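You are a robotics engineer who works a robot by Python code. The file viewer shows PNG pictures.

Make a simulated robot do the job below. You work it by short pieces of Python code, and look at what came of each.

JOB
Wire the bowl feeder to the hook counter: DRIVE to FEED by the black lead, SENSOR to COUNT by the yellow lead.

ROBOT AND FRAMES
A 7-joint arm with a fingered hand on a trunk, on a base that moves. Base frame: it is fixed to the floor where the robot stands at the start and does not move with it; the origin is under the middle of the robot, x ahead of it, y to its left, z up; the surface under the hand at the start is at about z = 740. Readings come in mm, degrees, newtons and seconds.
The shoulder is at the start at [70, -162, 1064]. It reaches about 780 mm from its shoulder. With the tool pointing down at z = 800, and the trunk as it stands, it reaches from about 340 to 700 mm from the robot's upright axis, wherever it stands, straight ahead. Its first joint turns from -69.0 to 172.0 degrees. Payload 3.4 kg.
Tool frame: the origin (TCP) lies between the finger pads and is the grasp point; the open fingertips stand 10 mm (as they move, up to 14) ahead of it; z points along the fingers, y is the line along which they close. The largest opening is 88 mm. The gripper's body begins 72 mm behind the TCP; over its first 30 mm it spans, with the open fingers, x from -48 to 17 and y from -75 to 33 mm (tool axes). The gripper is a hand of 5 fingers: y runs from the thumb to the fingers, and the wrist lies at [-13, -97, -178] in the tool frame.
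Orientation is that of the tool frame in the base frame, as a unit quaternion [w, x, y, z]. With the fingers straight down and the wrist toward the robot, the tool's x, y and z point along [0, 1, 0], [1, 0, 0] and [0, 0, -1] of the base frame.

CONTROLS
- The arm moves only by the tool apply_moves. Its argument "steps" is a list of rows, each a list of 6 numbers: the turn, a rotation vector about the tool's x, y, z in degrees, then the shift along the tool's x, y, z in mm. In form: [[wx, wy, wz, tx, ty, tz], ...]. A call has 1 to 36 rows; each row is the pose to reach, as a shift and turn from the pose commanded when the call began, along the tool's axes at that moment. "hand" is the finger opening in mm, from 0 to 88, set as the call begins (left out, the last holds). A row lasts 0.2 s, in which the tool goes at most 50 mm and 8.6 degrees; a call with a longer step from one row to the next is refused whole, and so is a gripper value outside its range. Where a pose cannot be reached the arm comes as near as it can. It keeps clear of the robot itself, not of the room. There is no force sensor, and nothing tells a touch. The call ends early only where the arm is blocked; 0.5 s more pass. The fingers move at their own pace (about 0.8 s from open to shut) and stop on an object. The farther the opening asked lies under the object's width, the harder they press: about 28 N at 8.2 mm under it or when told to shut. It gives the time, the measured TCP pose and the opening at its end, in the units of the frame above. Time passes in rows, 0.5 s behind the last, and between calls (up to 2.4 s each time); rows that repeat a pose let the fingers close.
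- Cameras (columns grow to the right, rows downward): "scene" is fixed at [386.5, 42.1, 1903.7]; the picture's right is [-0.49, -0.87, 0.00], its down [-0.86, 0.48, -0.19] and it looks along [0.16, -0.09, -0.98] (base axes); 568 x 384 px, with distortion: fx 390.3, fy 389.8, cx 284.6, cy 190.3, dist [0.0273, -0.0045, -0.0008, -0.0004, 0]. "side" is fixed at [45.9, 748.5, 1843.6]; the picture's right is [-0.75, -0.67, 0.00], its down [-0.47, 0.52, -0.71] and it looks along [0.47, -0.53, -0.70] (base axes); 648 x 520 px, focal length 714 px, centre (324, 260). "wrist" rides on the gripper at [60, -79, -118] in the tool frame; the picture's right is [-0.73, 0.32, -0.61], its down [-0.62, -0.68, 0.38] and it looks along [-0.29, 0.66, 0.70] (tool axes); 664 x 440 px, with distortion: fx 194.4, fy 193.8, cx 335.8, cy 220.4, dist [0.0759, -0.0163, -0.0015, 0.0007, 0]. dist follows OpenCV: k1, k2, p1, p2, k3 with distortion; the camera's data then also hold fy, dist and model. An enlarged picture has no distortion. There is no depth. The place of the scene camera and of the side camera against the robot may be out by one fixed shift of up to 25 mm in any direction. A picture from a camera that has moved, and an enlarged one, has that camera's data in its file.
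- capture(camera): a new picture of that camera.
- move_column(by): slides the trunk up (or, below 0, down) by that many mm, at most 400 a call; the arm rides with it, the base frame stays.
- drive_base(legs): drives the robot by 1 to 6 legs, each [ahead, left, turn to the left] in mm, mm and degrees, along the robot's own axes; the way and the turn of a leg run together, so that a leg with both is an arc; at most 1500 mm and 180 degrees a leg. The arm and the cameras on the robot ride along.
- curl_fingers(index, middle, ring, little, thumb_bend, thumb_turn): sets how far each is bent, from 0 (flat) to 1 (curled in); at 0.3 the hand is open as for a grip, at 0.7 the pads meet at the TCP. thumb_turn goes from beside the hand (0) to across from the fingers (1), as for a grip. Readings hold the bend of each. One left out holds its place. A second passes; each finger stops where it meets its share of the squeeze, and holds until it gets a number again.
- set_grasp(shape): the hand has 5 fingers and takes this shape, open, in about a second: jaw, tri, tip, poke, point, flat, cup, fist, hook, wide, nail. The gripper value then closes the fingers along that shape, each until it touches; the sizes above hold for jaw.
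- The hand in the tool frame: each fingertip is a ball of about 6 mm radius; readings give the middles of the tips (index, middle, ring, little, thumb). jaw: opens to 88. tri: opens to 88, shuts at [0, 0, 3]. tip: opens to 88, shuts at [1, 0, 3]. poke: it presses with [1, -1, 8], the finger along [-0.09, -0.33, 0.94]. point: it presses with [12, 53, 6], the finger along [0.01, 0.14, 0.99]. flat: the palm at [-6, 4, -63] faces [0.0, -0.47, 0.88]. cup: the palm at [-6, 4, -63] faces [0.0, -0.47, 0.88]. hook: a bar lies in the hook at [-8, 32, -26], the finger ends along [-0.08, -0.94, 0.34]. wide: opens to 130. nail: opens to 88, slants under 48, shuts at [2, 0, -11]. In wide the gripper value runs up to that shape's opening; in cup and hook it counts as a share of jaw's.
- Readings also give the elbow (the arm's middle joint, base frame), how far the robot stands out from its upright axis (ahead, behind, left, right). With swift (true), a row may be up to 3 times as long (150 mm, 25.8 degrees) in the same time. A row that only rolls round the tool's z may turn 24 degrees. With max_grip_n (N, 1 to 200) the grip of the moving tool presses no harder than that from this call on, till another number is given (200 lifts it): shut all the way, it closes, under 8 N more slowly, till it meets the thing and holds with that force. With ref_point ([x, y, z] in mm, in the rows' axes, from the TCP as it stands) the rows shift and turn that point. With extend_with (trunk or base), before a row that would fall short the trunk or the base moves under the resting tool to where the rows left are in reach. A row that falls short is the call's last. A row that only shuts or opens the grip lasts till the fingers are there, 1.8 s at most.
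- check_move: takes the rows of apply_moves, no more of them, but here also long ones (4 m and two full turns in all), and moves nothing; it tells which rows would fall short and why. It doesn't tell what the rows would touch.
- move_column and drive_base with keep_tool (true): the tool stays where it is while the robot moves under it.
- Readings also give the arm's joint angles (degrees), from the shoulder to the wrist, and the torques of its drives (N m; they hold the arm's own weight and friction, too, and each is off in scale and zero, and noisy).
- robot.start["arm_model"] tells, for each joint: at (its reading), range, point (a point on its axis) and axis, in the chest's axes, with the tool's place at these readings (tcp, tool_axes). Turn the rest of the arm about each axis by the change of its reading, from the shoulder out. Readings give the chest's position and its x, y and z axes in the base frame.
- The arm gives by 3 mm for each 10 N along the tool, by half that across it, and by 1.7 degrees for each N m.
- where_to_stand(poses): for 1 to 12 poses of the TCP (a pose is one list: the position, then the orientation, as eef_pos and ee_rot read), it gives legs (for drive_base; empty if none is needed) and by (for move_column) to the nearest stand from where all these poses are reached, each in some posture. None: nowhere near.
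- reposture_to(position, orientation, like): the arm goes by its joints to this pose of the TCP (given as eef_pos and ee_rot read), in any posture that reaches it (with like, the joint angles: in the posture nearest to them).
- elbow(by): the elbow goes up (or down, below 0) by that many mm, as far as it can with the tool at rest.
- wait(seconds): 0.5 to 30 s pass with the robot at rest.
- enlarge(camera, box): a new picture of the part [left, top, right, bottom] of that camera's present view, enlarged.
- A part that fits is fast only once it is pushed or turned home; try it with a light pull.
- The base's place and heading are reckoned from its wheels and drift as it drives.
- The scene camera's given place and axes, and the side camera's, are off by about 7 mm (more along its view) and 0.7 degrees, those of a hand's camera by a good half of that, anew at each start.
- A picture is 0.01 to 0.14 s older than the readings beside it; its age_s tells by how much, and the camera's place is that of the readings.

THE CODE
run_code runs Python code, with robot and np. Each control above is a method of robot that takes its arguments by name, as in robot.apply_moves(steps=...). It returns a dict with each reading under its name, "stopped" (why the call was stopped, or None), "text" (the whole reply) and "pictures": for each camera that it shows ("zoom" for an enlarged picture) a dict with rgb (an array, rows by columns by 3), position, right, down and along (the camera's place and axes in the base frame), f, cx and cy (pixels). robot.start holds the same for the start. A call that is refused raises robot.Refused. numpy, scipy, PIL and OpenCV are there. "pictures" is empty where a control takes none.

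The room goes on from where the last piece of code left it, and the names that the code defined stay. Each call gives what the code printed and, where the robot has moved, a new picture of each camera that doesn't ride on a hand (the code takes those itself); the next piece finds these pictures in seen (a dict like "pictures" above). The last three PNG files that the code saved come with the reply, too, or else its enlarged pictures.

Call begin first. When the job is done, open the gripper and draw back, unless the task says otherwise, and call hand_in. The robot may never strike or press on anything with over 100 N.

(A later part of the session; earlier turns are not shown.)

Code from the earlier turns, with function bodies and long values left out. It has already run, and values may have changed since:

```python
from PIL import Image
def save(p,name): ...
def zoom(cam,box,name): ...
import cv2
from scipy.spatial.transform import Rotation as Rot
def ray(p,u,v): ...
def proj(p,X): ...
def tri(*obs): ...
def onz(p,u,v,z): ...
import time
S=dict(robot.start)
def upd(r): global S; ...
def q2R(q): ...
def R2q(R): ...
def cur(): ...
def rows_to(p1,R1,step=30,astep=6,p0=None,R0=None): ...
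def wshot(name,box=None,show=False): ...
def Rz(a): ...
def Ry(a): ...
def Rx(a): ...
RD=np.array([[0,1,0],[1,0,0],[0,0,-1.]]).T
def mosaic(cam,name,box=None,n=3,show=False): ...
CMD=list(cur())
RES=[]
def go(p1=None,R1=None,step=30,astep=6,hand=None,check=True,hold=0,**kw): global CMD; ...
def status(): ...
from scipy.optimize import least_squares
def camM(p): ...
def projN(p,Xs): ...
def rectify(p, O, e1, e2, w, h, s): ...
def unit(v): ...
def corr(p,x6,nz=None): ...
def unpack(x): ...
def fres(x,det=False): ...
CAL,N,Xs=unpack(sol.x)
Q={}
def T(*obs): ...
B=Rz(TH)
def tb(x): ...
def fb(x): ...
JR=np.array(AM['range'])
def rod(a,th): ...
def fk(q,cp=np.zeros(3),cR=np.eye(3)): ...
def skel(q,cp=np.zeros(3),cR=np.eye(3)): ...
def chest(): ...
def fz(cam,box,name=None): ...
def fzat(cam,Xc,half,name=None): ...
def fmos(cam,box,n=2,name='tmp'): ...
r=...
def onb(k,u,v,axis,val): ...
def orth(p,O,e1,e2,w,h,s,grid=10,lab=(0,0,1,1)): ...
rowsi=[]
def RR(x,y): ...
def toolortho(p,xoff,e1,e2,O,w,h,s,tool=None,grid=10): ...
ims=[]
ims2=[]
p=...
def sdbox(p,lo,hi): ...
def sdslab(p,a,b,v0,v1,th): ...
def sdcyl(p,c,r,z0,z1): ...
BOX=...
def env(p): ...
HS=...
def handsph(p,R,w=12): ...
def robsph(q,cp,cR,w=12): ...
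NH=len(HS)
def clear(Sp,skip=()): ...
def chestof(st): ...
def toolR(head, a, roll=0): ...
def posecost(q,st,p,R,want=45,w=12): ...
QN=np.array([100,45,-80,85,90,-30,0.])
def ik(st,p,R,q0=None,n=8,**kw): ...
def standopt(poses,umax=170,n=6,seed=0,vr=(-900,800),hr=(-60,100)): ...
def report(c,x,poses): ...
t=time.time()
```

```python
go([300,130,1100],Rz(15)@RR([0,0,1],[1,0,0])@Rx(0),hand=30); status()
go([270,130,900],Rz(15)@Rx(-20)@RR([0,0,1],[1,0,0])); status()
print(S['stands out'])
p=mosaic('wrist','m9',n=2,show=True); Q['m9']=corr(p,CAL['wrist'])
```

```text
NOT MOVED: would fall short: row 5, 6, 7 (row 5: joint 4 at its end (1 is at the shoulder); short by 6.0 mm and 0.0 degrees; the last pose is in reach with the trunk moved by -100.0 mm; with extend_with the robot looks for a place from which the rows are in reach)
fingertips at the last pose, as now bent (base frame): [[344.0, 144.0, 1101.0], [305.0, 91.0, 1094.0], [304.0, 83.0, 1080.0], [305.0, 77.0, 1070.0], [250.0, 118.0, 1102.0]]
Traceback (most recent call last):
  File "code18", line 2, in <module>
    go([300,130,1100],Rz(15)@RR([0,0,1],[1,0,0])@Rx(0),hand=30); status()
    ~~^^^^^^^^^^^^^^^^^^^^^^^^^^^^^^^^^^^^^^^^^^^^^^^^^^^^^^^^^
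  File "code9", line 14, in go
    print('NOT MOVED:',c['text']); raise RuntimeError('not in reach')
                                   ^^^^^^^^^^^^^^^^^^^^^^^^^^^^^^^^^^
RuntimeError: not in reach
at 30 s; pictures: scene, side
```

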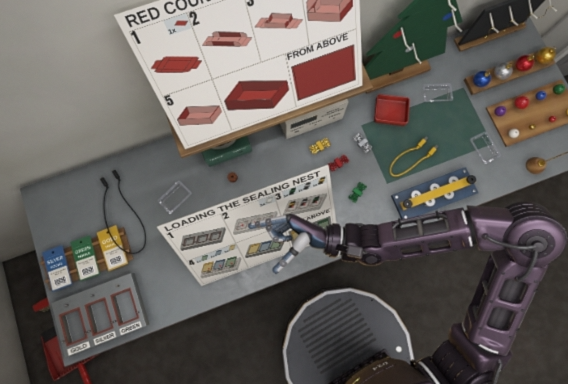

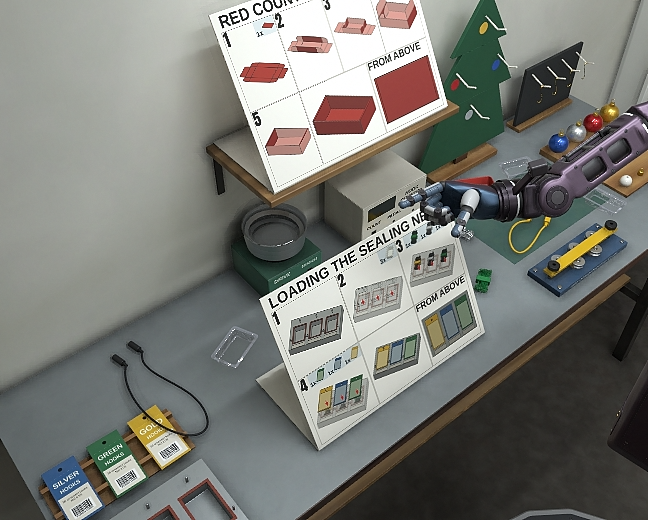

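```python
Rl=Rz(25)@Rx(-25)@RR([0,0,1],[1,0,0])
go([310,270,1010],Rl,hand=30); status()
print(clear(robsph(S['joint angles'],tb(chest()[0]),B.T@chest()[1])[0])[:3])
p=mosaic('wrist','m9',n=2,show=True); Q['m9']=corr(p,CAL['wrist'])
```

```text
pos [ 305.2  269.  1011.4] res [-4.8  -1.    1.4   0.19  0.11  0.12] w 29.4 J [134.7, -6.2, -123.2, 123.3, 164.3, 36.2, 46.5] elbow [298.1, -108.1, 1260.2] chest z 1058.8
[(225.8, 'sign', 13), (240.0, 'leg', 13), (256.2, 'table', 11)]
at 33 s; pictures: scene, side, m9.png
```

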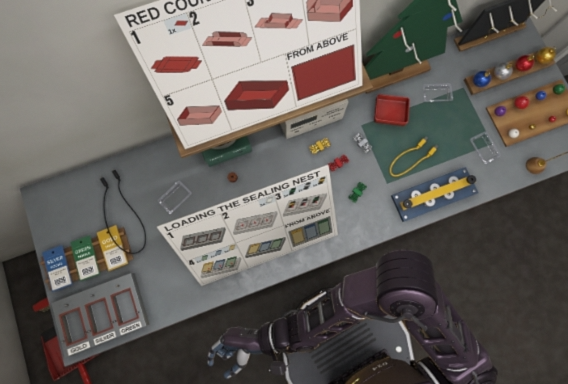

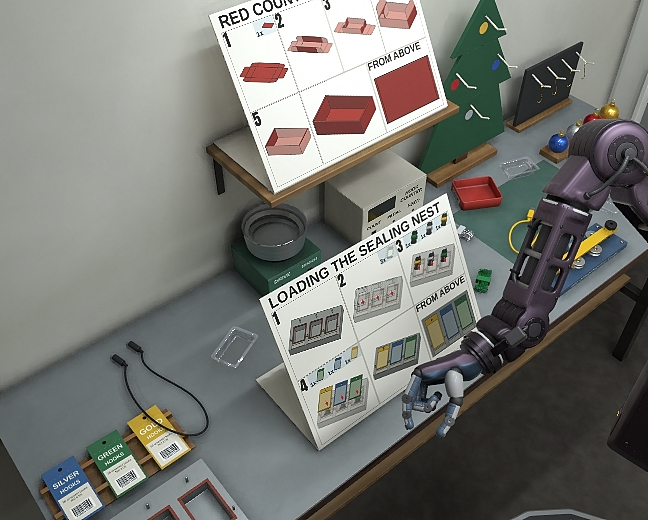

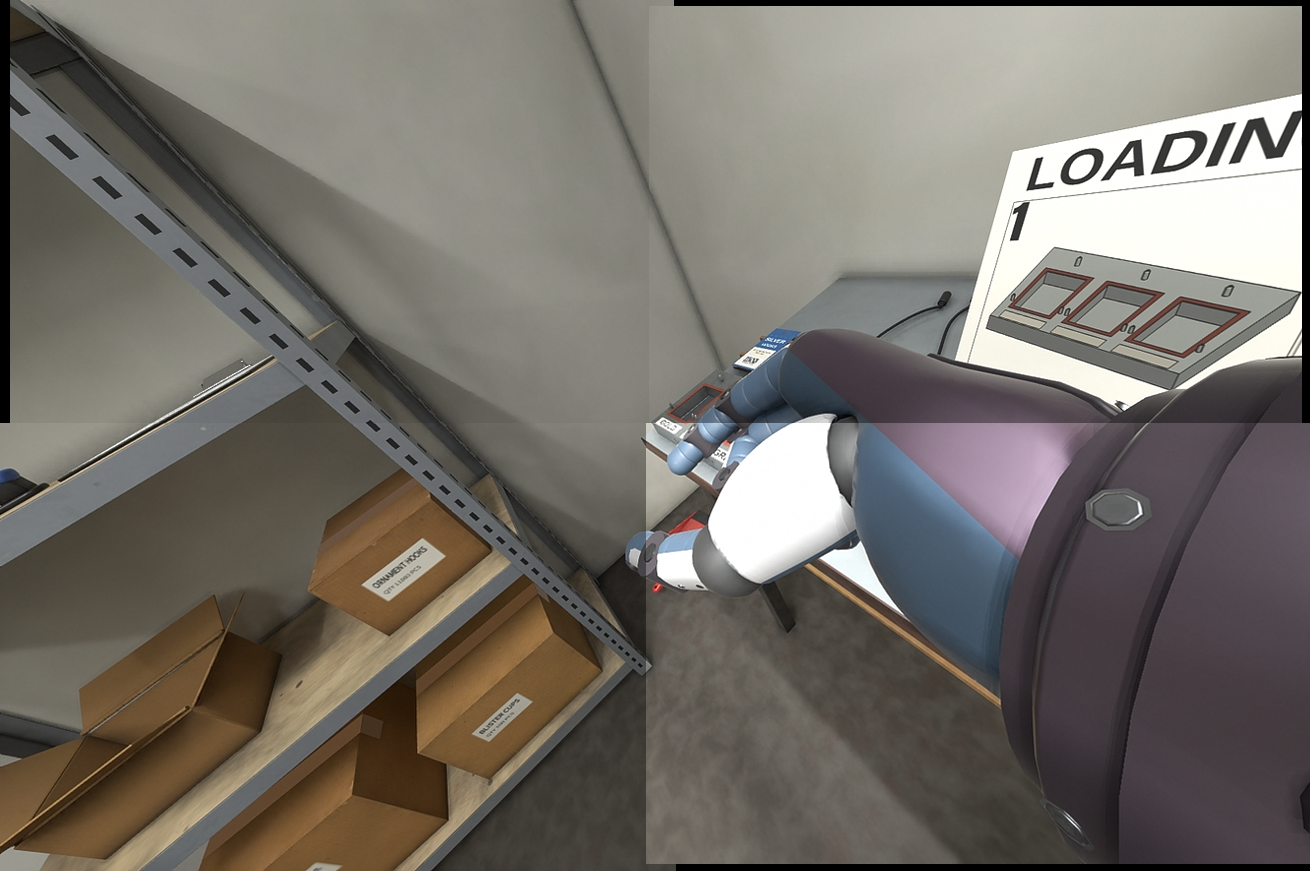

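```python
print('leg',onb('m9',788,631,2,0),'rack',onb('m9',648,670,2,0),'pan',onb('m9',657,588,2,10),'rack shelf',onb('m9',430,868,2,80))
print('right leg',onb('side0',620,360,2,0))
for z in(1000,1100,1200): print('chest front',z,onz(Q['scene0'],380,352,z))
for a,roll in((20,-15),(25,-25),(20,0)):
    poses=[(np.array([752,184,782.]),toolR(0,a,roll)),(np.array([700,300,830.]),toolR(0,a,roll)),(np.array([680,430,1000.]),toolR(0,a,roll/2)),(np.array([845,488,749.]),toolR(13,a,0))]
    print(a,roll)
    for c,x in standopt(poses,n=3,umax=130,vr=(300,800),hr=(-20,70))[:2]: report(c,x,poses)
```

```text
leg [422.72 715.81   0.  ] rack [ 67.63 931.86   0.  ] pan [ 230.97 1115.99   10.  ] rack shelf [-563.82  920.89   80.  ]
right leg [ 424.72 -868.6     0.  ]
chest front 1000 [ 161.1   -44.04 1000.  ]
chest front 1100 [ 188.82  -34.26 1100.  ]
chest front 1200 [ 216.53  -24.49 1200.  ]
20 -15
cost 10.8 stand [ 57. 446.  56. 996.]
   q [  73.   28.   96.   82.   85.   38. -131.] err 0.0 elbow [509. 520. 919.] wrist [679. 320. 914.] [(45.0, 'sign', 9), (63.9, 'nest', 14), (64.9, 'feeder', 0)] [(7.5, 'feeder', 17), (8.8, 'bowl', 2)]
   q [  85.    6.   93.  103.   72.   37. -127.] err 0.0 elbow [449. 629. 969.] wrist [627. 436. 962.] [(48.1, 'sign', 1), (96.0, 'leg', 0), (113.5, 'nest', 14)] [(56.3, 'leg', 13), (59.7, 'blister', 17)]
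   q [ 101.   -7.   73.   95.   51.   67. -119.] err 0.0 elbow [ 390.  669. 1064.] wrist [ 607.  547. 1149.] [(142.0, 'sign', 0), (188.4, 'wall', 2), (208.0, 'nest', 18)] [(77.1, 'sign', 11), (168.8, 'shelf', 2)]
   q [ 77.  19.  87.  42.  70.  59. -92.] err 0.0 elbow [491. 567. 936.] wrist [752. 566. 912.] [(43.5, 'wall', 2), (80.1, 'table', 0), (81.1, 'nest', 14)] [(-1.3, 'table', 17), (49.8, 'wall', 0)]
cost 11.7 stand [  63.  507.   64. 1032.]
   q [  78.   52.  114.   73.   75.   20. -136.] err 0.1 elbow [542. 531. 987.] wrist [679. 320. 914.] [(44.7, 'sign', 8), (64.9, 'feeder', 0), (68.1, 'leg', 5)] [(7.5, 'feeder', 17), (8.8, 'bowl', 2)]
   q [ 106.   32.  110.  103.   38.    5. -111.] err 0.0 elbow [ 510.  631. 1093.] wrist [627. 436. 962.] [(48.1, 'sign', 1), (96.0, 'leg', 0), (128.4, 'blister', 0)] [(56.3, 'leg', 13), (59.7, 'blister', 17)]
   q [ 119.    5.   90.  106.   34.   38. -113.] err 0.1 elbow [ 405.  712. 1181.] wrist [ 607.  547. 1149.] [(142.0, 'sign', 0), (188.5, 'wall', 2), (237.4, 'shelf', 0)] [(77.1, 'sign', 11), (168.9, 'shelf', 2)]
   q [  81.   31.  110.   54.   56.   40. -101.] err 0.1 elbow [510. 637. 986.] wrist [752. 566. 912.] [(43.5, 'wall', 2), (80.1, 'table', 0), (87.3, 'cards', 0)] [(-1.3, 'table', 0), (49.8, 'wall', 0)]
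25 -25
cost 10.0 stand [  47.  601.   37. 1045.]
   q [  54.   27.   84.   59.   89.   33. -112.] err 0.0 elbow [469. 512. 895.] wrist [665. 338. 882.] [(44.9, 'sign', 9), (45.0, 'nest', 14), (55.1, 'leg', 1)] [(7.3, 'feeder', 17), (12.5, 'bowl', 2)]
   q [  61.    2.   81.   93.   95.   37. -129.] err 0.0 elbow [437. 646. 898.] wrist [613. 454. 930.] [(45.0, 'nest', 14), (58.6, 'sign', 0), (82.0, 'table', 14)] [(55.1, 'leg', 13), (58.0, 'blister', 17)]
   q [  79.   -9.   59.  101.   83.   67. -136.] err 0.0 elbow [ 429.  717. 1002.] wrist [ 593.  558. 1131.] [(141.0, 'sign', 0), (148.6, 'nest', 14), (185.6, 'table', 14)] [(76.6, 'sign', 11), (171.7, 'shelf', 2)]
   q [ 60.  20.  43.  35. 120.  62. -91.] err 0.0 elbow [477. 567. 920.] wrist [739. 563. 905.] [(55.4, 'wall', 2), (75.0, 'table', 0), (75.5, 'nest', 14)] [(-1.2, 'table', 17), (49.6, 'wall', 0)]
cost 10.6 stand [  50.  464.   57. 1063.]
   q [ 69.  31. 114.  75.  46.  14. -92.] err 0.0 elbow [501. 525. 964.] wrist [665. 338. 882.] [(46.3, 'sign', 8), (55.1, 'leg', 1), (58.6, 'blister', 0)] [(7.2, 'feeder', 17), (12.5, 'bowl', 2)]
   q [ 82.   9. 110.  99.  41.  14. -91.] err 0.0 elbow [ 447.  640. 1012.] wrist [613. 454. 930.] [(58.6, 'sign', 0), (99.8, 'leg', 0), (110.5, 'blister', 0)] [(55.1, 'leg', 13), (58.0, 'blister', 17)]
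   q [ 103.   -9.   91.  104.   42.   42. -105.] err 0.0 elbow [ 370.  697. 1135.] wrist [ 593.  558. 1131.] [(141.0, 'sign', 0), (200.7, 'wall', 2), (244.3, 'leg', 0)] [(76.6, 'sign', 11), (171.7, 'shelf', 2)]
   q [ 70.  23.  94.  39.  68.  48. -84.] err 0.0 elbow [484. 569. 966.] wrist [739. 563. 905.] [(55.4, 'wall', 2), (75.0, 'table', 0), (77.5, 'cards', 0)] [(-1.2, 'table', 0), (49.6, 'wall', 0)]
20 0
cost 86.0 stand [ 96. 479.  69. 992.]
   q [  55.   54.  104.   85.  114.   61. -153.] err 0.0 elbow [564. 512. 898.] wrist [679. 281. 945.] [(45.0, 'nest', 14), (45.2, 'sign', 9), (53.5, 'bowl', 0)] [(7.5, 'feeder', 17), (7.6, 'bowl', 2)]
   q [  74.   34.   88.  111.  105.   64. -158.] err 1.3 elbow [535. 636. 928.] wrist [629. 399. 992.] [(13.8, 'sign', 5), (73.1, 'nest', 14), (80.2, 'leg', 0)] [(51.7, 'leg', 13), (62.2, 'blister', 17)]
   q [ 131.    4.   85.  109.   27.   42. -113.] err 0.1 elbow [ 399.  683. 1196.] wrist [ 607.  527. 1163.] [(135.4, 'sign', 0), (188.4, 'wall', 2), (193.5, 'nest', 16)] [(74.3, 'sign', 11), (163.8, 'shelf', 4)]
   q [100.  32. 117.  72.  34.  28. -97.] err 0.0 elbow [ 531.  652. 1024.] wrist [752. 566. 912.] [(43.5, 'wall', 2), (80.1, 'table', 0), (87.3, 'cards', 0)] [(-1.3, 'table', 17), (49.8, 'wall', 0)]
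cost 105.5 stand [ 130.  415.   69. 1154.]
   q [ 112.   69.  133.   88.   52.  -14. -138.] err 0.4 elbow [ 613.  398. 1171.] wrist [680. 281. 945.] [(33.1, 'sign', 8), (52.9, 'bowl', 0), (54.8, 'shelf', 8)] [(7.0, 'feeder', 17), (7.1, 'bowl', 2)]
   q [ 84.  25. 123. 113. -58. -24.  12.] err 1.4 elbow [ 542.  616. 1112.] wrist [629. 399. 992.] [(13.8, 'sign', 5), (80.3, 'leg', 0), (138.1, 'shelf', 0)] [(51.7, 'leg', 13), (62.2, 'blister', 17)]
   q [129.   4. 118. 124.   2.  18. -65.] err 0.0 elbow [ 440.  634. 1335.] wrist [ 607.  527. 1163.] [(135.4, 'sign', 0), (188.4, 'wall', 2), (225.2, 'shelf', 0)] [(74.2, 'sign', 11), (163.8, 'shelf', 4)]
   q [ 71.  23. 124.  56.  44.  32. -78.] err 0.1 elbow [ 531.  604. 1048.] wrist [752. 566. 912.] [(43.5, 'wall', 2), (80.1, 'table', 0), (87.2, 'cards', 0)] [(-1.3, 'table', 0), (49.8, 'wall', 0)]
at 33 s; pictures: none, as the robot has not moved
```

```python
def resync(g=0.5):
    global CMD
    p,R=cur();CMD=[CMD[0]+g*(p-CMD[0]),Rot.from_rotvec(g*Rot.from_matrix(R@CMD[1].T).as_rotvec()).as_matrix()@CMD[1]]
resync(.6)
go([450,-100,1150],Rz(30)@RD@Rx(-30)); status()
# reading frame -> bench frame:  xb = REG[0]@x+REG[1]
REG=[B.T.copy(),np.zeros(3)]
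def TB(x): return np.asarray(x,float)@REG[0].T+REG[1]
def FB(x): return (np.asarray(x,float)-REG[1])@REG[0]
def basepose():
    x,y,h=S['robot x, y, heading'];p=TB([x,y,0]);return np.array([p[0],p[1],h+np.degrees(np.arctan2(REG[0][1,0],REG[0][0,0]))])
def nowsph(): 
    cp,cR=chest();return robsph(S['joint angles'],TB(cp),REG[0]@cR,max(12,S['gripper_width']))[0]
def st():
    p,R=cur();Sp=nowsph();pt=skel(S['joint angles'],TB(chest()[0]),REG[0]@chest()[1])[0]
    print('tcp',np.round(TB(p),1),'res',np.round(RES[-1],1) if RES else '','w',S['gripper_width'],'J',np.round(S['joint angles']).astype(int),'elbow',np.round(pt[3]),'cz',S['chest position'][2],'| arm',clear(Sp[NH-5:])[:2],'hand',clear(Sp[:NH-5])[:2])
def drive(u,v,h,**kw):
    global CMD
    b=basepose();d=Rz(-b[2])[:2,:2]@(np.array([u,v])-b[:2]);legs=[]
    if np.linalg.norm(d)>2: legs.append([float(d[0]),float(d[1]),0])
    if abs(h-b[2])>0.5: legs.append([0,0,float(h-b[2])])
    r=upd(robot.drive_base(legs=legs,**kw));CMD=list(cur());RES.clear();print('drive',r['stopped'],basepose());return r
r=drive(60,480,57); print(r['text']); st()
```

```text
NOT MOVED: would fall short: row 9, 10, 11, 12, 13, 14 (row 9: joint 1, 3, 5 at its end (1 is at the shoulder); short by 14.0 mm and 2.0 degrees; another posture of the arm reaches the last pose; with extend_with the robot looks for a place from which the rows are in reach)
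fingertips at the last pose, as now bent (base frame): [[468.0, -90.0, 1159.0], [435.0, -117.0, 1184.0], [437.0, -132.0, 1188.0], [439.0, -142.0, 1191.0], [435.0, -109.0, 1138.0]]
Traceback (most recent call last):
  File "code21", line 6, in <module>
    go([450,-100,1150],Rz(30)@RD@Rx(-30)); status()
    ~~^^^^^^^^^^^^^^^^^^^^^^^^^^^^^^^^^^^
  File "code9", line 14, in go
    print('NOT MOVED:',c['text']); raise RuntimeError('not in reach')
                                   ^^^^^^^^^^^^^^^^^^^^^^^^^^^^^^^^^^
RuntimeError: not in reach
at 33 s; pictures: scene, side
```

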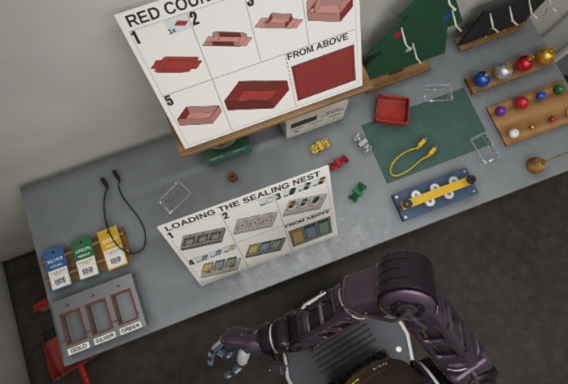

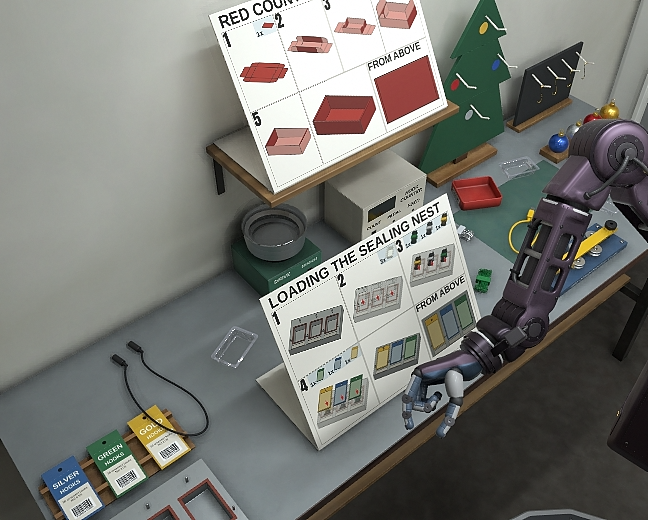

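```python
REG=[B.T.copy(),np.zeros(3)]
def TB(x): return np.asarray(x,float)@REG[0].T+REG[1]
def FB(x): return (np.asarray(x,float)-REG[1])@REG[0]
def basepose():
    x,y,h=S['robot x, y, heading'];p=TB([x,y,0]);return np.array([p[0],p[1],h+np.degrees(np.arctan2(REG[0][1,0],REG[0][0,0]))])
def nowsph(): 
    cp,cR=chest();return robsph(S['joint angles'],TB(cp),REG[0]@cR,max(12,S['gripper_width']))[0]
def st():
    p,R=cur();Sp=nowsph();pt=skel(S['joint angles'],TB(chest()[0]),REG[0]@chest()[1])[0]
    print('tcp',np.round(TB(p),1),'res',np.round(RES[-1],1) if RES else '','w',S['gripper_width'],'J',np.round(S['joint angles']).astype(int),'elbow',np.round(pt[3]),'cz',S['chest position'][2],'| arm',clear(Sp[NH-5:])[:2],'hand',clear(Sp[:NH-5])[:2])
def drive(u,v,h,**kw):
    global CMD
    b=basepose();d=Rz(-b[2])[:2,:2]@(np.array([u,v])-b[:2]);legs=[]
    if np.linalg.norm(d)>2: legs.append([float(d[0]),float(d[1]),0])
    if abs(h-b[2])>0.5: legs.append([0,0,float(h-b[2])])
    r=upd(robot.drive_base(legs=legs,**kw));CMD=list(cur());RES.clear();print('drive',r['stopped'],basepose());return r
go([470,60,1150],Rz(65)@RD@Rx(-30)@Ry(20)); st()
r=upd(robot.elbow(by=-200)); st()
go([490,-80,1150],Rz(30)@RD@Rx(-30)); st()
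```

```text
tcp [ 455.7  131.3 1149.8] res [ 0.7 -2.  -0.2 -0.   0.1 -0.1] w 29.6 J [108  36 -80  92 135 -45 -10] elbow [ 368. -264. 1146.] cz 1057.5 | arm [(199.5, 'sign', 0), (234.3, 'shelf', 0)] hand [(181.9, 'sign', 16), (213.4, 'leg', 17)]
tcp [ 454.   132.4 1150.7] res [ 0.7 -2.  -0.2 -0.   0.1 -0.1] w 29.6 J [ 85  20 -36  90 100 -74   7] elbow [ 402. -192. 1040.] cz 1040.7 | arm [(143.3, 'sign', 15), (189.0, 'straightener', 20)] hand [(182.8, 'sign', 16), (214.3, 'leg', 17)]
tcp [ 495.4   -1.1 1150.2] res [-0.9  1.   0.2 -0.1  0.   0.3] w 29.6 J [106  50 -62 116  75 -70  43] elbow [ 330. -334. 1115.] cz 1039.8 | arm [(244.3, 'sign', 0), (253.9, 'straightener', 15)] hand [(164.8, 'sign', 17), (202.7, 'leg', 17)]
at 40 s; pictures: scene, side
```

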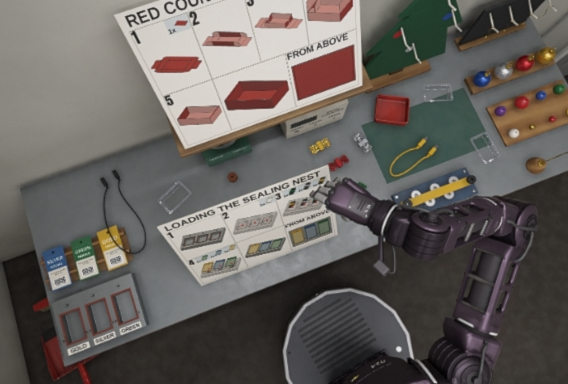

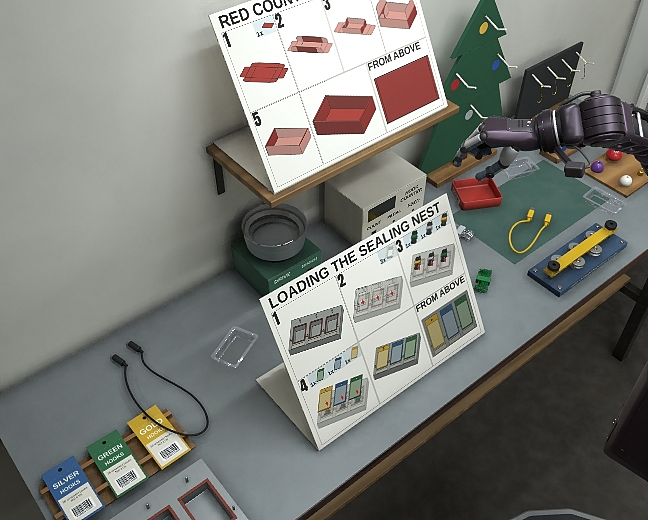

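```python
r=drive(60,480,57); print(r['text']); st()
```

```text
drive None [ 59.   492.82  57.75]
time: 44.5
eef_pos: [519.3, 792.3, 1150.6]
ee_rot: [0.026, 0.096, 0.961, 0.257]
gripper_width: 29.6
shape: tip
bend: [0.56, 0.93, 0.95, 0.96, 0.57, 1.0]
fingertips: [[0.0, 21.1, 3.0], [-6.2, -2.7, -39.0], [-21.0, -6.2, -46.0], [-30.5, -6.9, -50.7], [0.8, -22.1, 2.6]]
joint angles: [106.4, 50.1, -61.5, 116.3, 74.9, -70.0, 42.7]
joint torques: [9.21, 0.24, 3.91, -2.21, -0.32, 0.61, 0.06]
elbow: [606.7, 429.8, 1112.0]
trunk travel left (down, up): [-525.0, 415.0]
robot x, y, heading: [135.8, 477.4, 48.7]
stands out: [517.0, 261.0, 261.0, 456.0]
chest position: [137.1, 476.5, 1039.5]
chest axes: [[0.6609, 0.7505, -0.0008], [-0.7505, 0.6609, 0.0016], [0.0017, -0.0004, 1.0]]
tcp [ 388.2  864.1 1150.6] res  w 29.6 J [106  50 -62 116  75 -70  43] elbow [ 529.  520. 1114.] cz 1039.5 | arm [(141.6, 'sign', 20), (217.4, 'leg', 20)] hand [(364.1, 'nest', 17), (399.7, 'table', 17)]
at 44 s; pictures: scene, side
```

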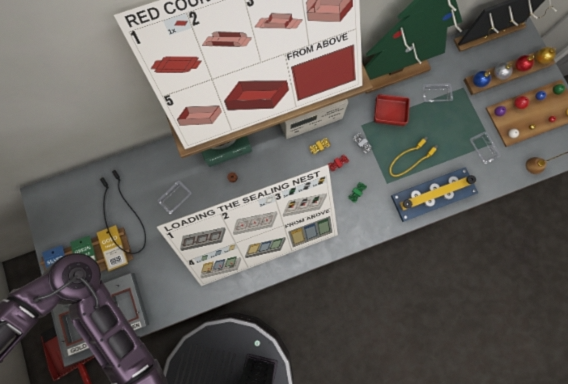

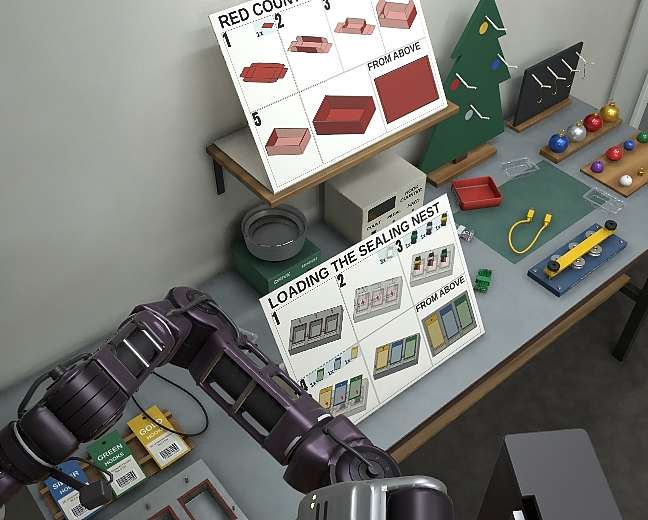

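```python
def stand_now(): return np.r_[basepose(),S['chest position'][2]]
def simjoint(q1,n=20):
    q0=np.array(S['joint angles']);sn=stand_now();m=[]
    for t in np.linspace(0,1,n):
        Sp,tc,_=robsph(q0+(q1-q0)*t,*chestof(sn),30);m.append((clear(Sp)[0],np.round(tc)))
    return m
pT=np.array([680,600,1060.]);RT=toolR(10,30,-10)
for c,q in ik(stand_now(),pT,RT,q0=np.array([95,0,90,100,45,45,-105.]),n=6): print(round(c,1),np.round(q),np.round(skel(q,*chestof(stand_now()))[0][3]))
qT=least_squares(lambda q:np.r_[posecost(q,stand_now(),pT,RT)[:-7],(q-[95,5,95,100,45,35,-100])*0.05],[95,0,90,100,45,45,-105.]).x;print(np.round(qT))
for m in simjoint(qT,12):print(m)
```

```text
3.9 [141. -10. 133.  94. -26.  51. -51.] [ 314.  659. 1268.]
3.9 [141. -10. 133.  94. -26.  51. -51.] [ 314.  659. 1268.]
3.9 [141. -10. 133.  94. -26.  51. -51.] [ 314.  659. 1268.]
19.1 [  91.  -16.   61.   94.   61.   71. -116.] [ 339.  756. 1059.]
20.4 [  91.  -16.   61.   94. -119.  -71.   64.] [ 339.  756. 1058.]
55791.0 [-66.  81.  85. 117.  41. -81. 135.] [ 484.  286. 1030.]
[  91.  -17.   61.   94.   61.   70. -115.]
((143.6, 'sign', 45), array([ 383.,  865., 1153.]))
((165.3, 'sign', 45), array([ 322.,  872., 1249.]))
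((188.3, 'sign', 45), array([ 273.,  843., 1346.]))
((212.2, 'sign', 45), array([ 249.,  783., 1436.]))
((231.4, 'nest', 43), array([ 260.,  702., 1507.]))
((231.3, 'nest', 43), array([ 310.,  615., 1549.]))
((231.2, 'nest', 43), array([ 393.,  538., 1553.]))
((229.4, 'nest', 44), array([ 495.,  488., 1513.]))
((228.2, 'nest', 44), array([ 594.,  473., 1432.]))
((221.7, 'wall', 17), array([ 668.,  493., 1318.]))
((194.5, 'wall', 17), array([ 699.,  540., 1188.]))
((211.4, 'nest', 39), array([ 680.,  600., 1060.]))
at 44 s; pictures: none, as the robot has not moved
```

```python
def repost(pb,Rb,like):
    global CMD
    r=upd(robot.reposture_to(position=[float(x) for x in FB(pb)],orientation=R2q(REG[0].T@Rb),like=[float(x) for x in like]));CMD=list(cur());RES.clear();print(r['stopped']);st();return r
def gob(pb=None,Rb=None,**kw):
    r=go(None if pb is None else FB(pb),None if Rb is None else REG[0].T@Rb,**kw);return r
pT=np.array([700,540,1040.]);RT=toolR(10,30,-10)
qT=least_squares(lambda q:np.r_[posecost(q,stand_now(),pT,RT)[:-7],(q-[95,5,100,100,45,35,-100])*0.15],[100,0,100,100,35,45,-105.]).x;print(np.round(qT))
try: r=repost(pT,RT,qT)
except robot.Refused as e: print('refused',e)
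```

```text
[ 112.  -15.   91.  100.   39.   43. -106.]
refused it found no way there; nothing moved
at 44 s; pictures: scene, side
```

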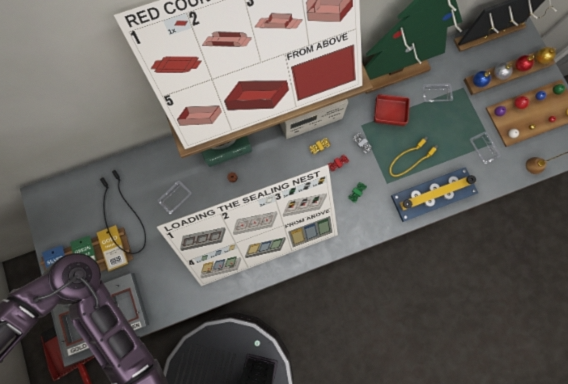

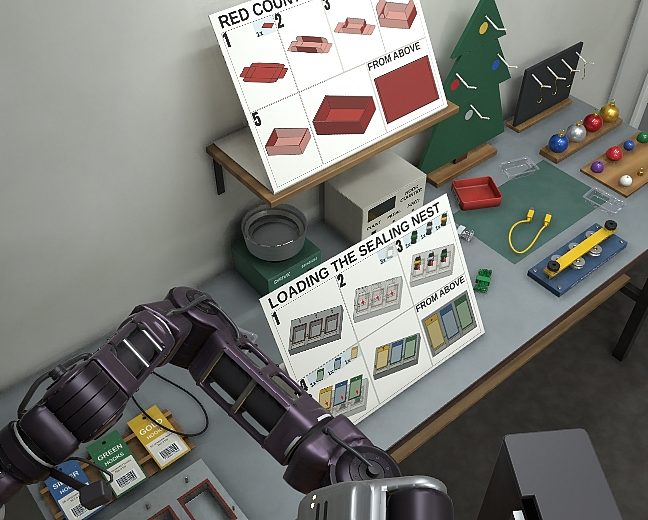

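```python
def gojoint(q1,n=1,minclear=25,verbose=False):
    global CMD
    q0=np.array(S['joint angles']);q1=np.array(q1,float)
    m=min(x[0] for x in simjoint(q1,10*n))
    if m[0]<minclear: raise RuntimeError('too near %s'%(m,))
    for i in range(n):
        q=q0+(q1-q0)*(i+1)/n;_,_,tc,tR=skel(q,*chest())
        r=upd(robot.reposture_to(position=[float(x) for x in tc],orientation=R2q(tR),like=[float(x) for x in q]));CMD=list(cur());RES.clear()
        if verbose or r['stopped']: print(r['stopped'],np.round(q));st()
        if r['stopped']: raise RuntimeError('stopped')
gojoint([85,20,15,105,55,-12,-30],2,verbose=True)
gojoint([104,-5,95,102,40,35,-100],2,verbose=True)
```

```text
None [ 96.  35. -23. 111.  65. -41.   6.]
tcp [ 323.3  806.7 1408.3] res  w 29.6 J [ 97  37 -26 111  64 -39   9] elbow [ 514.  582. 1097.] cz 1040.0 | arm [(186.5, 'sign', 20), (220.8, 'nest', 18)] hand [(511.2, 'wall', 24), (545.4, 'sign', 24)]
None [ 85.  20.  15. 105.  55. -12. -30.]
tcp [ 505.8  605.7 1498.9] res  w 29.6 J [ 87  18  16 104  57 -14 -34] elbow [ 478.  657. 1045.] cz 1031.2 | arm [(184.5, 'nest', 20), (221.5, 'table', 20)] hand [(371.9, 'wall', 24), (432.5, 'sign', 24)]
None [ 96.   7.  55. 103.  48.  10. -67.]
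tcp [ 693.2  368.5 1304.9] res  w 29.6 J [ 96   6  56 104  45  10 -64] elbow [ 442.  690. 1081.] cz 1030.8 | arm [(219.7, 'nest', 19), (223.1, 'sign', 5)] hand [(187.1, 'sign2', 0), (195.3, 'wall', 17)]
None [ 104.   -5.   95.  102.   40.   35. -100.]
tcp [716.1 453.  955.3] res  w 29.6 J [  99   -6   88  102   50   40 -108] elbow [ 398.  724. 1076.] cz 1026.2 | arm [(150.4, 'sign', 0), (175.5, 'wall', 2)] hand [(100.9, 'sign', 13), (182.0, 'wall', 0)]
at 52 s; pictures: scene, side
```

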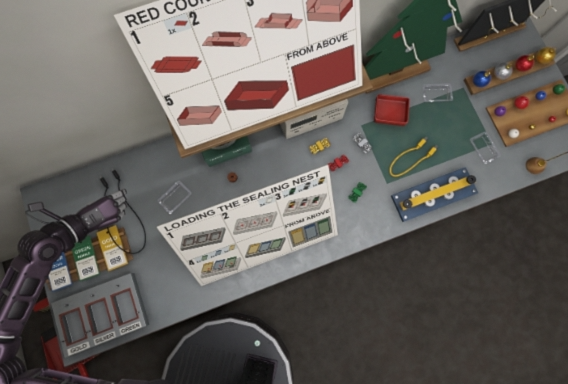

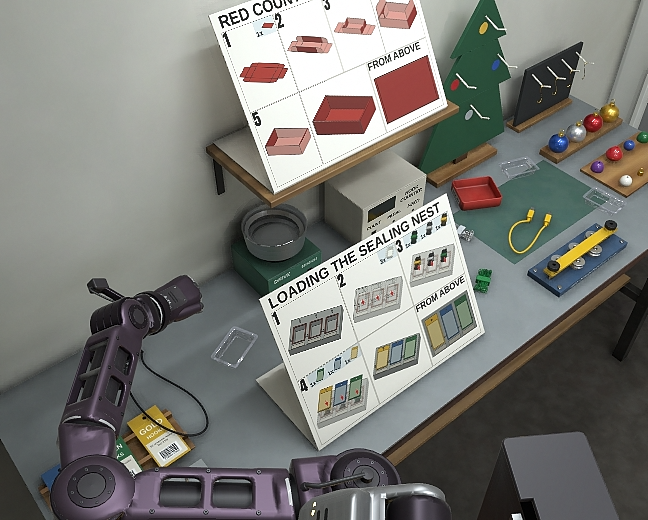

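```python
# all pictures from here on are expressed in bench coordinates
def tobench(p,reg=None):
    q=dict(p);R,t=reg or REG
    q['position']=R@p['position']+t
    for k in('right','down','along'): q[k]=R@p[k]
    if 'tool' in p: q['toolb']=(R@p['tool'][0]+t,R@p['tool'][1])
    return q
REG0=[B.T.copy(),np.zeros(3)]
QB={k:tobench(p,REG0) for k,p in Q.items()}
def wb(box=None,name=None,n=1):
    if n>1 or box is None: p=mosaic('wrist','tmp',box,max(n,2))
    else:
        p=dict(robot.enlarge(camera='wrist',box=[int(b) for b in box])['pictures']['zoom']);p['tool']=cur();p['cam']='wrist'
    p=tobench(corr(p,CAL['wrist']))
    if name: QB[name]=p
    return p
def wraw():
    p=dict(robot.capture(camera='wrist')['pictures']['wrist']);p['tool']=cur();p['cam']='wrist';return tobench(corr(p,CAL['wrist']))
def wat(Xb,hw=56,name=None):
    c=proj(wraw(),Xb);hh=hw*440/664;c=np.clip(c,[hw,hh],[664-hw,440-hh])
    return wb([c[0]-hw,c[1]-hh,c[0]+hw,c[1]+hh],name)
def fat(cam,Xb,half=60,name=None):
    p=tobench(fzat(cam,fb(Xb),half),REG0)
    if name: QB[name]=p
    return p
gob([740,400,900],toolR(0,25,-10));st()
p=wb(None,'L1',2);im=p['rgb'].copy()
for x in([767,184,781.5],[767,114,781.7],[767,-65,781.7],[767,-185,781.7],[714,163,753],[631,350,746]):
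    c,_=projN(p,x);cv2.circle(im,tuple(int(v) for v in c),3,(255,0,0),1)
Image.fromarray(im).save('a.png')
```

```text
tcp [740.6 400.  901.2] res [ 0.6 -0.1  1.2 -0.1  0.  -0.1] w 29.6 J [  99    6   96   97   54   35 -112] elbow [ 448.  685. 1070.] cz 1027.5 | arm [(108.1, 'sign', 0), (142.0, 'wall', 2)] hand [(92.8, 'sign', 13), (135.4, 'blister', 17)]
at 53 s; pictures: scene, side, a.png
```

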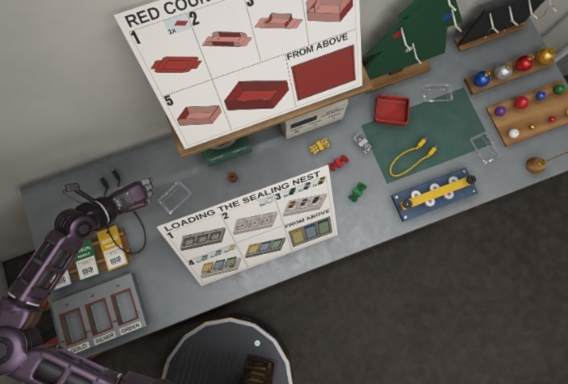

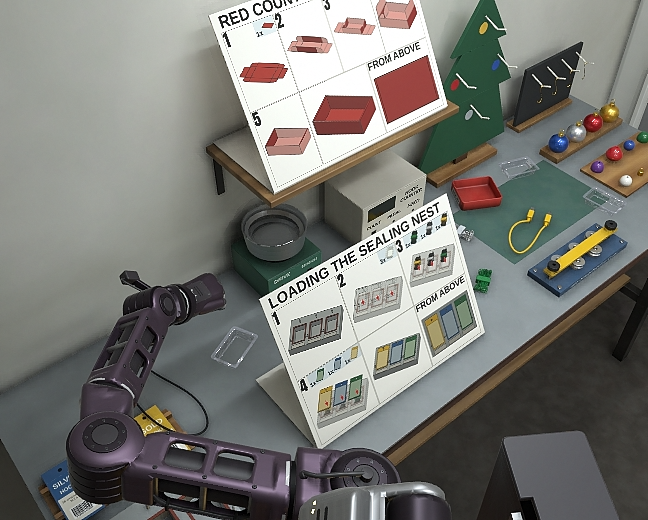

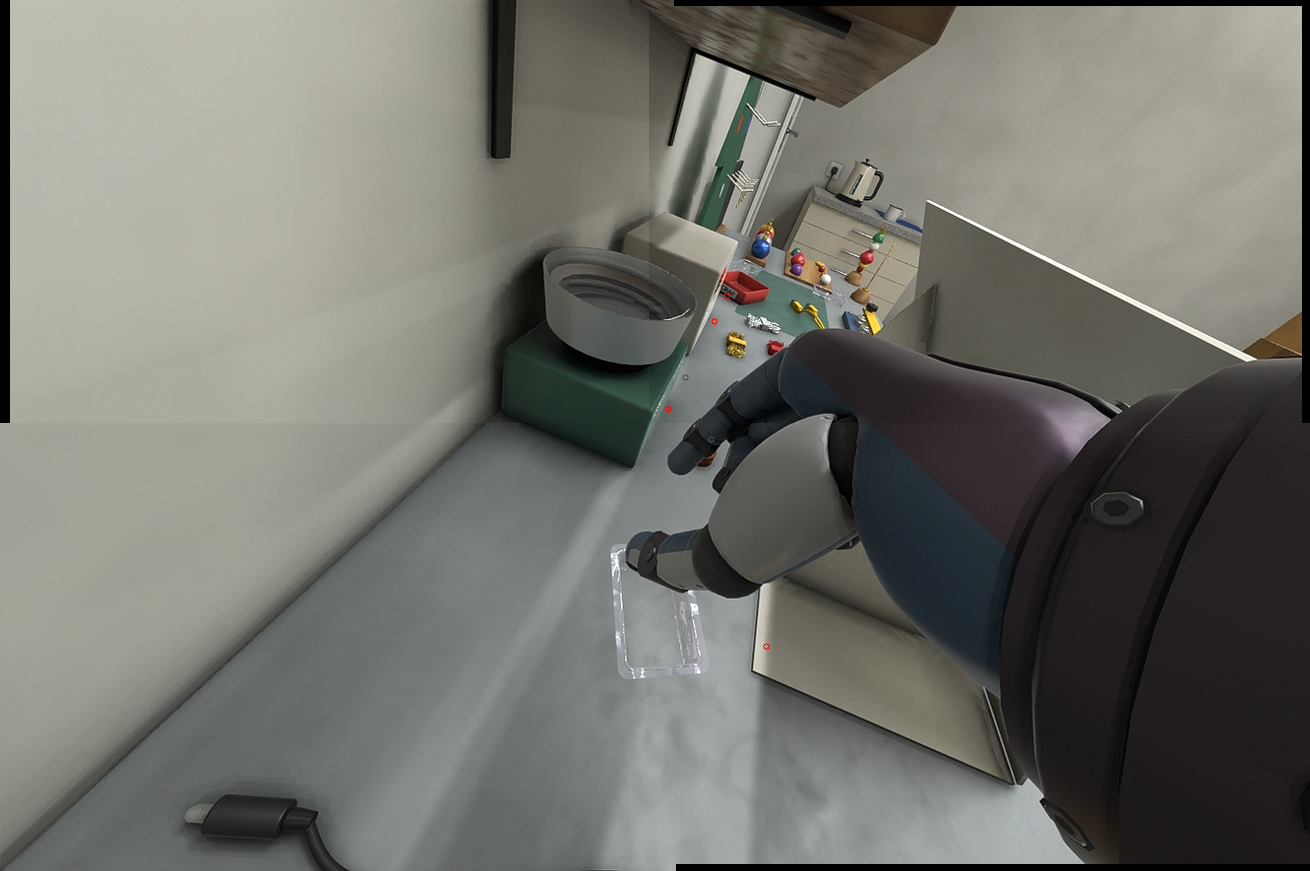

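```python
def applyreg(x,c):
    # x=(du,dv,dz,yaw) about centre c
    R=Rz(x[3]);return [R,np.array(c)-R@np.array(c)+x[:3]]
def fitreg(obs,commit=True,dzs=0.5):
    global REG
    c=np.r_[basepose()[:2],0]
    def f(x):
        G=applyreg(x,c);r=[]
        for p,Xb,uv in obs:
            q=tobench({k:p[k] for k in('position','right','down','along','f','cx','cy')},G);e,z=projN(q,Xb);r.append((e-uv)*z/q['f'])
        return np.r_[np.concatenate(r),x[2]/dzs]
    s=least_squares(f,np.zeros(4),loss='soft_l1');print('reg',s.x,'res mm',np.round(s.fun,1))
    G=applyreg(s.x,c)
    if commit: REG=[G[0]@REG[0],G[0]@REG[1]+G[1]]
    return G
p=QB['L1']
G=fitreg([(p,[592,349.5,1005],(926,201)),(p,[442,350,742],(1015,784)),(p,[630,350,745],(752,670)),(p,[708,-226,1057],(841,107)),(p,[866,493,747],(186,815)),(p,[767,-221,867],(737,241)),(p,[768,218,741],(633,466))])
print(basepose());st()
```

```text
reg [-4.69 -8.81 -0.3  -0.95] res mm [102.1  48.6  -0.9  -0.5   2.9   0.4  -1.3   1.3  -1.6  -3.4   3.8  -2.   -2.4   2.3  -0.6]
[ 54.31 484.01  56.8 ]
tcp [734.3 379.9 900.9] res [ 0.6 -0.1  1.2 -0.1  0.  -0.1] w 29.6 J [  99    6   96   97   54   35 -112] elbow [ 446.  670. 1070.] cz 1027.5 | arm [(89.6, 'sign', 0), (146.5, 'wall', 2)] hand [(78.5, 'sign', 22), (133.2, 'blister', 17)]
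at 53 s; pictures: none, as the robot has not moved
```

```python
qn=np.array(S['joint angles'])
def ik1(p,R,q0=None,sn=None,wq=0.02):
    sn=stand_now() if sn is None else sn;q0=np.array(S['joint angles']) if q0 is None else q0
    q0=np.clip(q0,JR[:,0]+1,JR[:,1]-1)
    q=least_squares(lambda q:np.r_[posecost(q,sn,p,R)[:-7],(q-q0)*wq],q0,bounds=(JR[:,0],JR[:,1])).x
    Sp,tc,tR=robsph(q,*chestof(sn));pt=skel(q,*chestof(sn))[0]
    return q,'q %s err %.1f elbow %s wrist %s arm %s hand %s'%(np.round(q).astype(int),np.linalg.norm(tc-p),np.round(pt[3]),np.round(pt[5]),clear(Sp[NH-5:])[:2],clear(Sp[:NH-5],('feeder','bowl','counter'))[:2])
for a in(25,30,35,40):
    for roll in(-10,-25):
        for u in(752,725):
            print(a,roll,u,ik1(np.array([u,184,782.]),toolR(0,a,roll))[1])
```

```text
25 -10 752 q [  61   35   98   79  107   42 -138] err 0.4 elbow [506. 516. 910.] wrist [666. 307. 918.] arm [(33.5, 'sign', 9), (52.5, 'leg', 5)] hand [(28.7, 'grommet', 0), (29.5, 'table', 17)]
25 -10 725 q [  61   32   99   87  112   43 -145] err 1.8 elbow [500. 530. 904.] wrist [642. 309. 918.] arm [(21.1, 'sign', 8), (32.0, 'leg', 5)] hand [(18.5, 'grommet', 0), (29.3, 'table', 17)]
25 -25 752 q [  75   34  112   79   59   12 -111] err 0.0 elbow [515. 540. 954.] wrist [665. 338. 882.] arm [(52.8, 'sign', 8), (55.1, 'leg', 1)] hand [(27.0, 'table', 17), (27.8, 'grommet', 17)]
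25 -25 725 q [  63   27  104   87   96   23 -136] err 0.7 elbow [491. 554. 902.] wrist [640. 338. 883.] arm [(31.9, 'leg', 0), (41.9, 'sign', 7)] hand [(18.0, 'grommet', 17), (27.1, 'table', 17)]
30 -10 752 q [  60   34  100   82  115   39 -142] err 0.7 elbow [503. 521. 904.] wrist [653. 306. 910.] arm [(29.3, 'sign', 8), (38.9, 'leg', 5)] hand [(29.1, 'grommet', 0), (29.6, 'table', 17)]
30 -10 725 q [  61   31  101   90  119   40 -149] err 2.6 elbow [498. 535. 901.] wrist [630. 308. 910.] arm [(17.3, 'sign', 8), (20.4, 'leg', 5)] hand [(18.7, 'grommet', 0), (29.4, 'table', 17)]
30 -25 752 q [  79   35  116   82   56    1 -110] err 0.0 elbow [519. 539. 971.] wrist [652. 334. 875.] arm [(42.9, 'leg', 1), (45.3, 'sign', 8)] hand [(27.1, 'table', 17), (28.1, 'grommet', 17)]
30 -25 725 q [ 80  33 117  90  -6  -4 -48] err 1.6 elbow [515. 552. 972.] wrist [628. 336. 875.] arm [(22.4, 'leg', 1), (33.5, 'sign', 7)] hand [(18.4, 'grommet', 17), (27.1, 'table', 17)]
35 -10 752 q [  61   33  103   85  122   35 -148] err 1.4 elbow [502. 527. 906.] wrist [642. 306. 901.] arm [(25.9, 'sign', 8), (26.8, 'leg', 5)] hand [(29.8, 'grommet', 0), (29.8, 'table', 17)]
35 -10 725 q [  61   30  103   92  128   37 -154] err 3.4 elbow [495. 539. 899.] wrist [619. 308. 901.] arm [(9.6, 'leg', 5), (14.2, 'sign', 8)] hand [(19.0, 'grommet', 0), (29.6, 'table', 17)]
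35 -25 752 q [ 79  35 118  84  31  -5 -82] err 0.7 elbow [518. 540. 968.] wrist [641. 331. 867.] arm [(32.2, 'leg', 1), (41.0, 'sign', 8)] hand [(27.3, 'table', 17), (29.0, 'grommet', 17)]
35 -25 725 q [ 66  27 111  92 -43 -13   6] err 2.3 elbow [494. 561. 914.] wrist [617. 333. 867.] arm [(12.0, 'leg', 1), (31.1, 'sign', 7)] hand [(18.9, 'grommet', 17), (27.3, 'table', 17)]
40 -10 752 q [  62   32  105   87  132   31 -155] err 2.3 elbow [500. 532. 905.] wrist [632. 305. 892.] arm [(15.7, 'leg', 5), (23.2, 'sign', 8)] hand [(27.0, 'grommet', 11), (30.1, 'table', 17)]
40 -10 725 q [  61   29  105   94  137   34 -159] err 4.2 elbow [493. 543. 896.] wrist [609. 307. 892.] arm [(0.3, 'leg', 5), (11.4, 'sign', 7)] hand [(19.2, 'grommet', 0), (27.1, 'leg', 24)]
40 -25 752 q [ 73  33 117  86  13  -9 -54] err 1.4 elbow [510. 545. 943.] wrist [631. 328. 858.] arm [(21.7, 'leg', 1), (39.3, 'sign', 8)] hand [(27.6, 'table', 17), (28.5, 'grommet', 16)]
40 -25 725 q [ 65  27 112  93 -20 -14 -12] err 2.9 elbow [490. 561. 905.] wrist [606. 330. 857.] arm [(2.0, 'leg', 1), (26.9, 'sign', 7)] hand [(19.3, 'grommet', 17), (21.4, 'leg', 24)]
at 53 s; pictures: none, as the robot has not moved
```

```python
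SHUT=np.array([-0.3,-0.5,2.8])   # pinch centre in the tool frame (tip shape)
def pinchpose(c,R): return np.array(c,float)-R@SHUT
Rg=toolR(13,25,0)
gob([815,470,860],Rg,hand=26);st();resync()
a1=wat([845,505,747],70,'b1')
gob(pinchpose([845,487.3,790],Rg),Rg);st();resync()
a2=wat([845,500,747],90,'b2')
ims=[]
for p in(a1,a2):
    im=p['rgb'].copy()
    for x in([866.5,492.3,747],[821.5,481.8,747],[856.5,531.7,747],[812,521,747]):
        c,_=projN(p,x);cv2.circle(im,tuple(int(v) for v in c),3,(255,0,0),1)
    ims.append(im[:438,:660])
Image.fromarray(np.hstack(ims)).save('a.png')
```

```text
tcp [814.4 470.2 859.8] res [-0.5  0.2 -0.2 -0.1 -0.4 -0.2] w 27.7 J [  99   12  103   76   56   37 -111] elbow [ 469.  646. 1067.] cz 1027.5 | arm [(87.8, 'wall', 2), (171.0, 'cards', 0)] hand [(79.8, 'wall', 0), (112.9, 'table', 17)]
tcp [843.8 485.3 795.1] res [-0.6 -1.2  2.4 -0.2 -0.1 -0.4] w 27.7 J [ 87  18 104  60  56  41 -98] elbow [ 487.  624. 1007.] cz 1027.5 | arm [(57.8, 'wall', 2), (117.9, 'cards', 0)] hand [(47.7, 'table', 17), (50.2, 'wall', 0)]
at 55 s; pictures: scene, side, a.png
```

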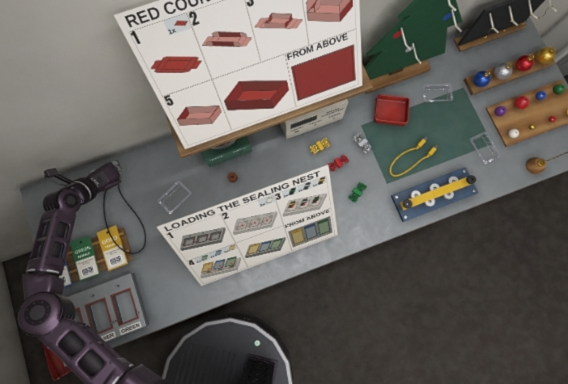

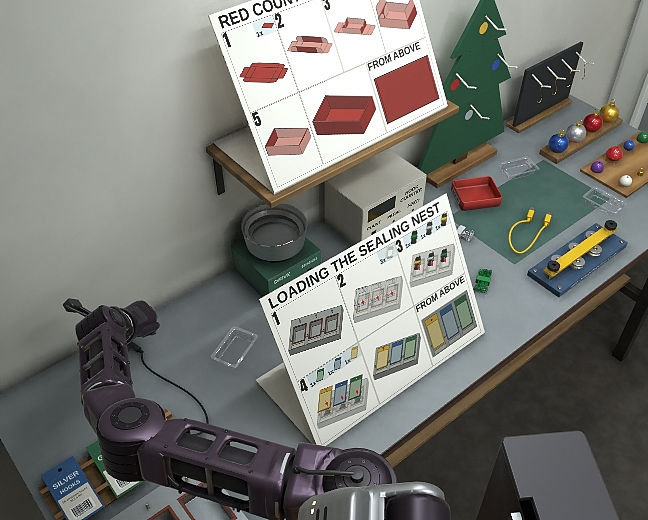

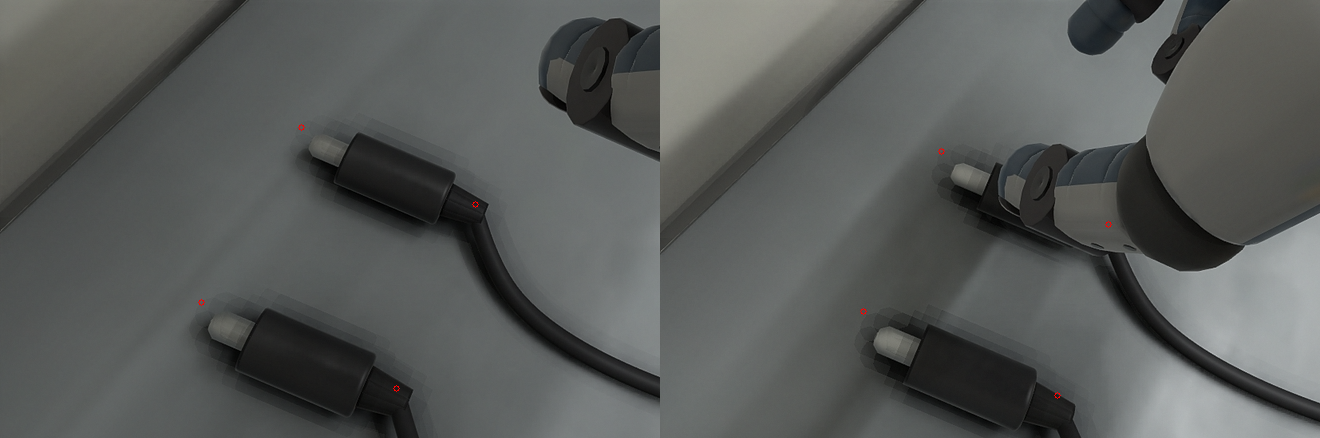

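```python
def TT(*obs): return tri(*[(QB[k] if isinstance(k,str) else k,u,v) for k,u,v in obs])
L1=tobench(QB['L1'],G)
print(TT(('b1',309,144),('b2',291,172)),TT(('b1',208,324),('b2',214,339)),TT(('b1',409,400),('b2',412,414)))
print(TT(('b1',309,144),('b2',291,172),(L1,186,815)))
print(onz(QB['b1'],309,144,747),onz(QB['b1'],486,213,747),onz(QB['b1'],208,324,747),onz(QB['b1'],409,400,747))
print(onz(QB['b2'],291,172,747),onz(QB['b2'],214,339,747),onz(QB['b2'],412,414,747))
print(TT(('s_black',190,184),('t_black',219.5,100)),TT(('s_black',253,128),('t_black',262,73)))
```

```text
(array([862.03, 494.17, 745.73]), array([0.65, 0.65])) (array([851.51, 534.33, 748.21]), array([0.71, 0.71])) (array([808.04, 521.81, 748.09]), array([0.63, 0.63]))
(array([861.88, 494.56, 747.23]), array([0.49, 0.84, 0.37]))
[862.33 494.17 747.  ] [818.22 481.91 747.  ] [852.32 533.8  747.  ] [808.47 521.19 747.  ]
[861.22 495.03 747.  ] [851.09 534.59 747.  ] [807.5  522.03 747.  ]
(array([813.9 , 521.62, 747.3 ]), array([0.83, 0.83])) (array([823.13, 482.25, 748.76]), array([0.55, 0.55]))
at 55 s; pictures: none, as the robot has not moved
```

```python
Rg=toolR(15,25,0);cg=np.array([840.2,488.5,747.])
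gob(pinchpose(cg+[0,0,20],Rg),Rg,step=10);st();resync()
gob(pinchpose(cg+[0,0,0.5],Rg),Rg,step=6);st();print(S['fingertips'])
def tipsb():
    p,R=cur();return TB(p+np.array(S['fingertips'])@R.T)
print(tipsb()[[0,4]])
p=wat(cg,56,'b3');im=p['rgb'].copy()
for x in([861.7,494.5,747],[818,482,747],*tipsb()[[0,4]]):
    c,_=projN(p,x);cv2.circle(im,tuple(int(v) for v in c),3,(255,0,0),1)
q=fat('scene',[845,490,750],60)
Image.fromarray(np.hstack([im[:383],q['rgb'][:383]])).save('a.png')
```

```text
tcp [840.6 487.  771.2] res [ 1.1 -0.9  1.5 -0.3  0.   0.1] w 27.7 J [  86   18  107   61   58   36 -101] elbow [486. 625. 998.] cz 1027.5 | arm [(64.5, 'wall', 2), (94.5, 'cards', 0)] hand [(23.7, 'table', 17), (52.9, 'wall', 0)]
tcp [839.  486.9 749.8] res [-0.5 -0.8 -0.4 -0.   0.   0. ] w 27.9 J [ 83  18 108  59  58  36 -99] elbow [485. 622. 983.] cz 1027.5 | arm [(65.8, 'wall', 2), (75.5, 'cards', 0)] hand [(2.4, 'table', 17), (54.1, 'wall', 0)]
[[0.7, 18.9, 2.5], [-6.5, -3.4, -38.6], [-21.0, -6.2, -46.0], [-30.7, -7.5, -51.5], [1.8, -20.6, 1.9]]
[[845.56 469.07 747.84]
 [836.04 507.41 748.84]]
at 58 s; pictures: scene, side, a.png
```

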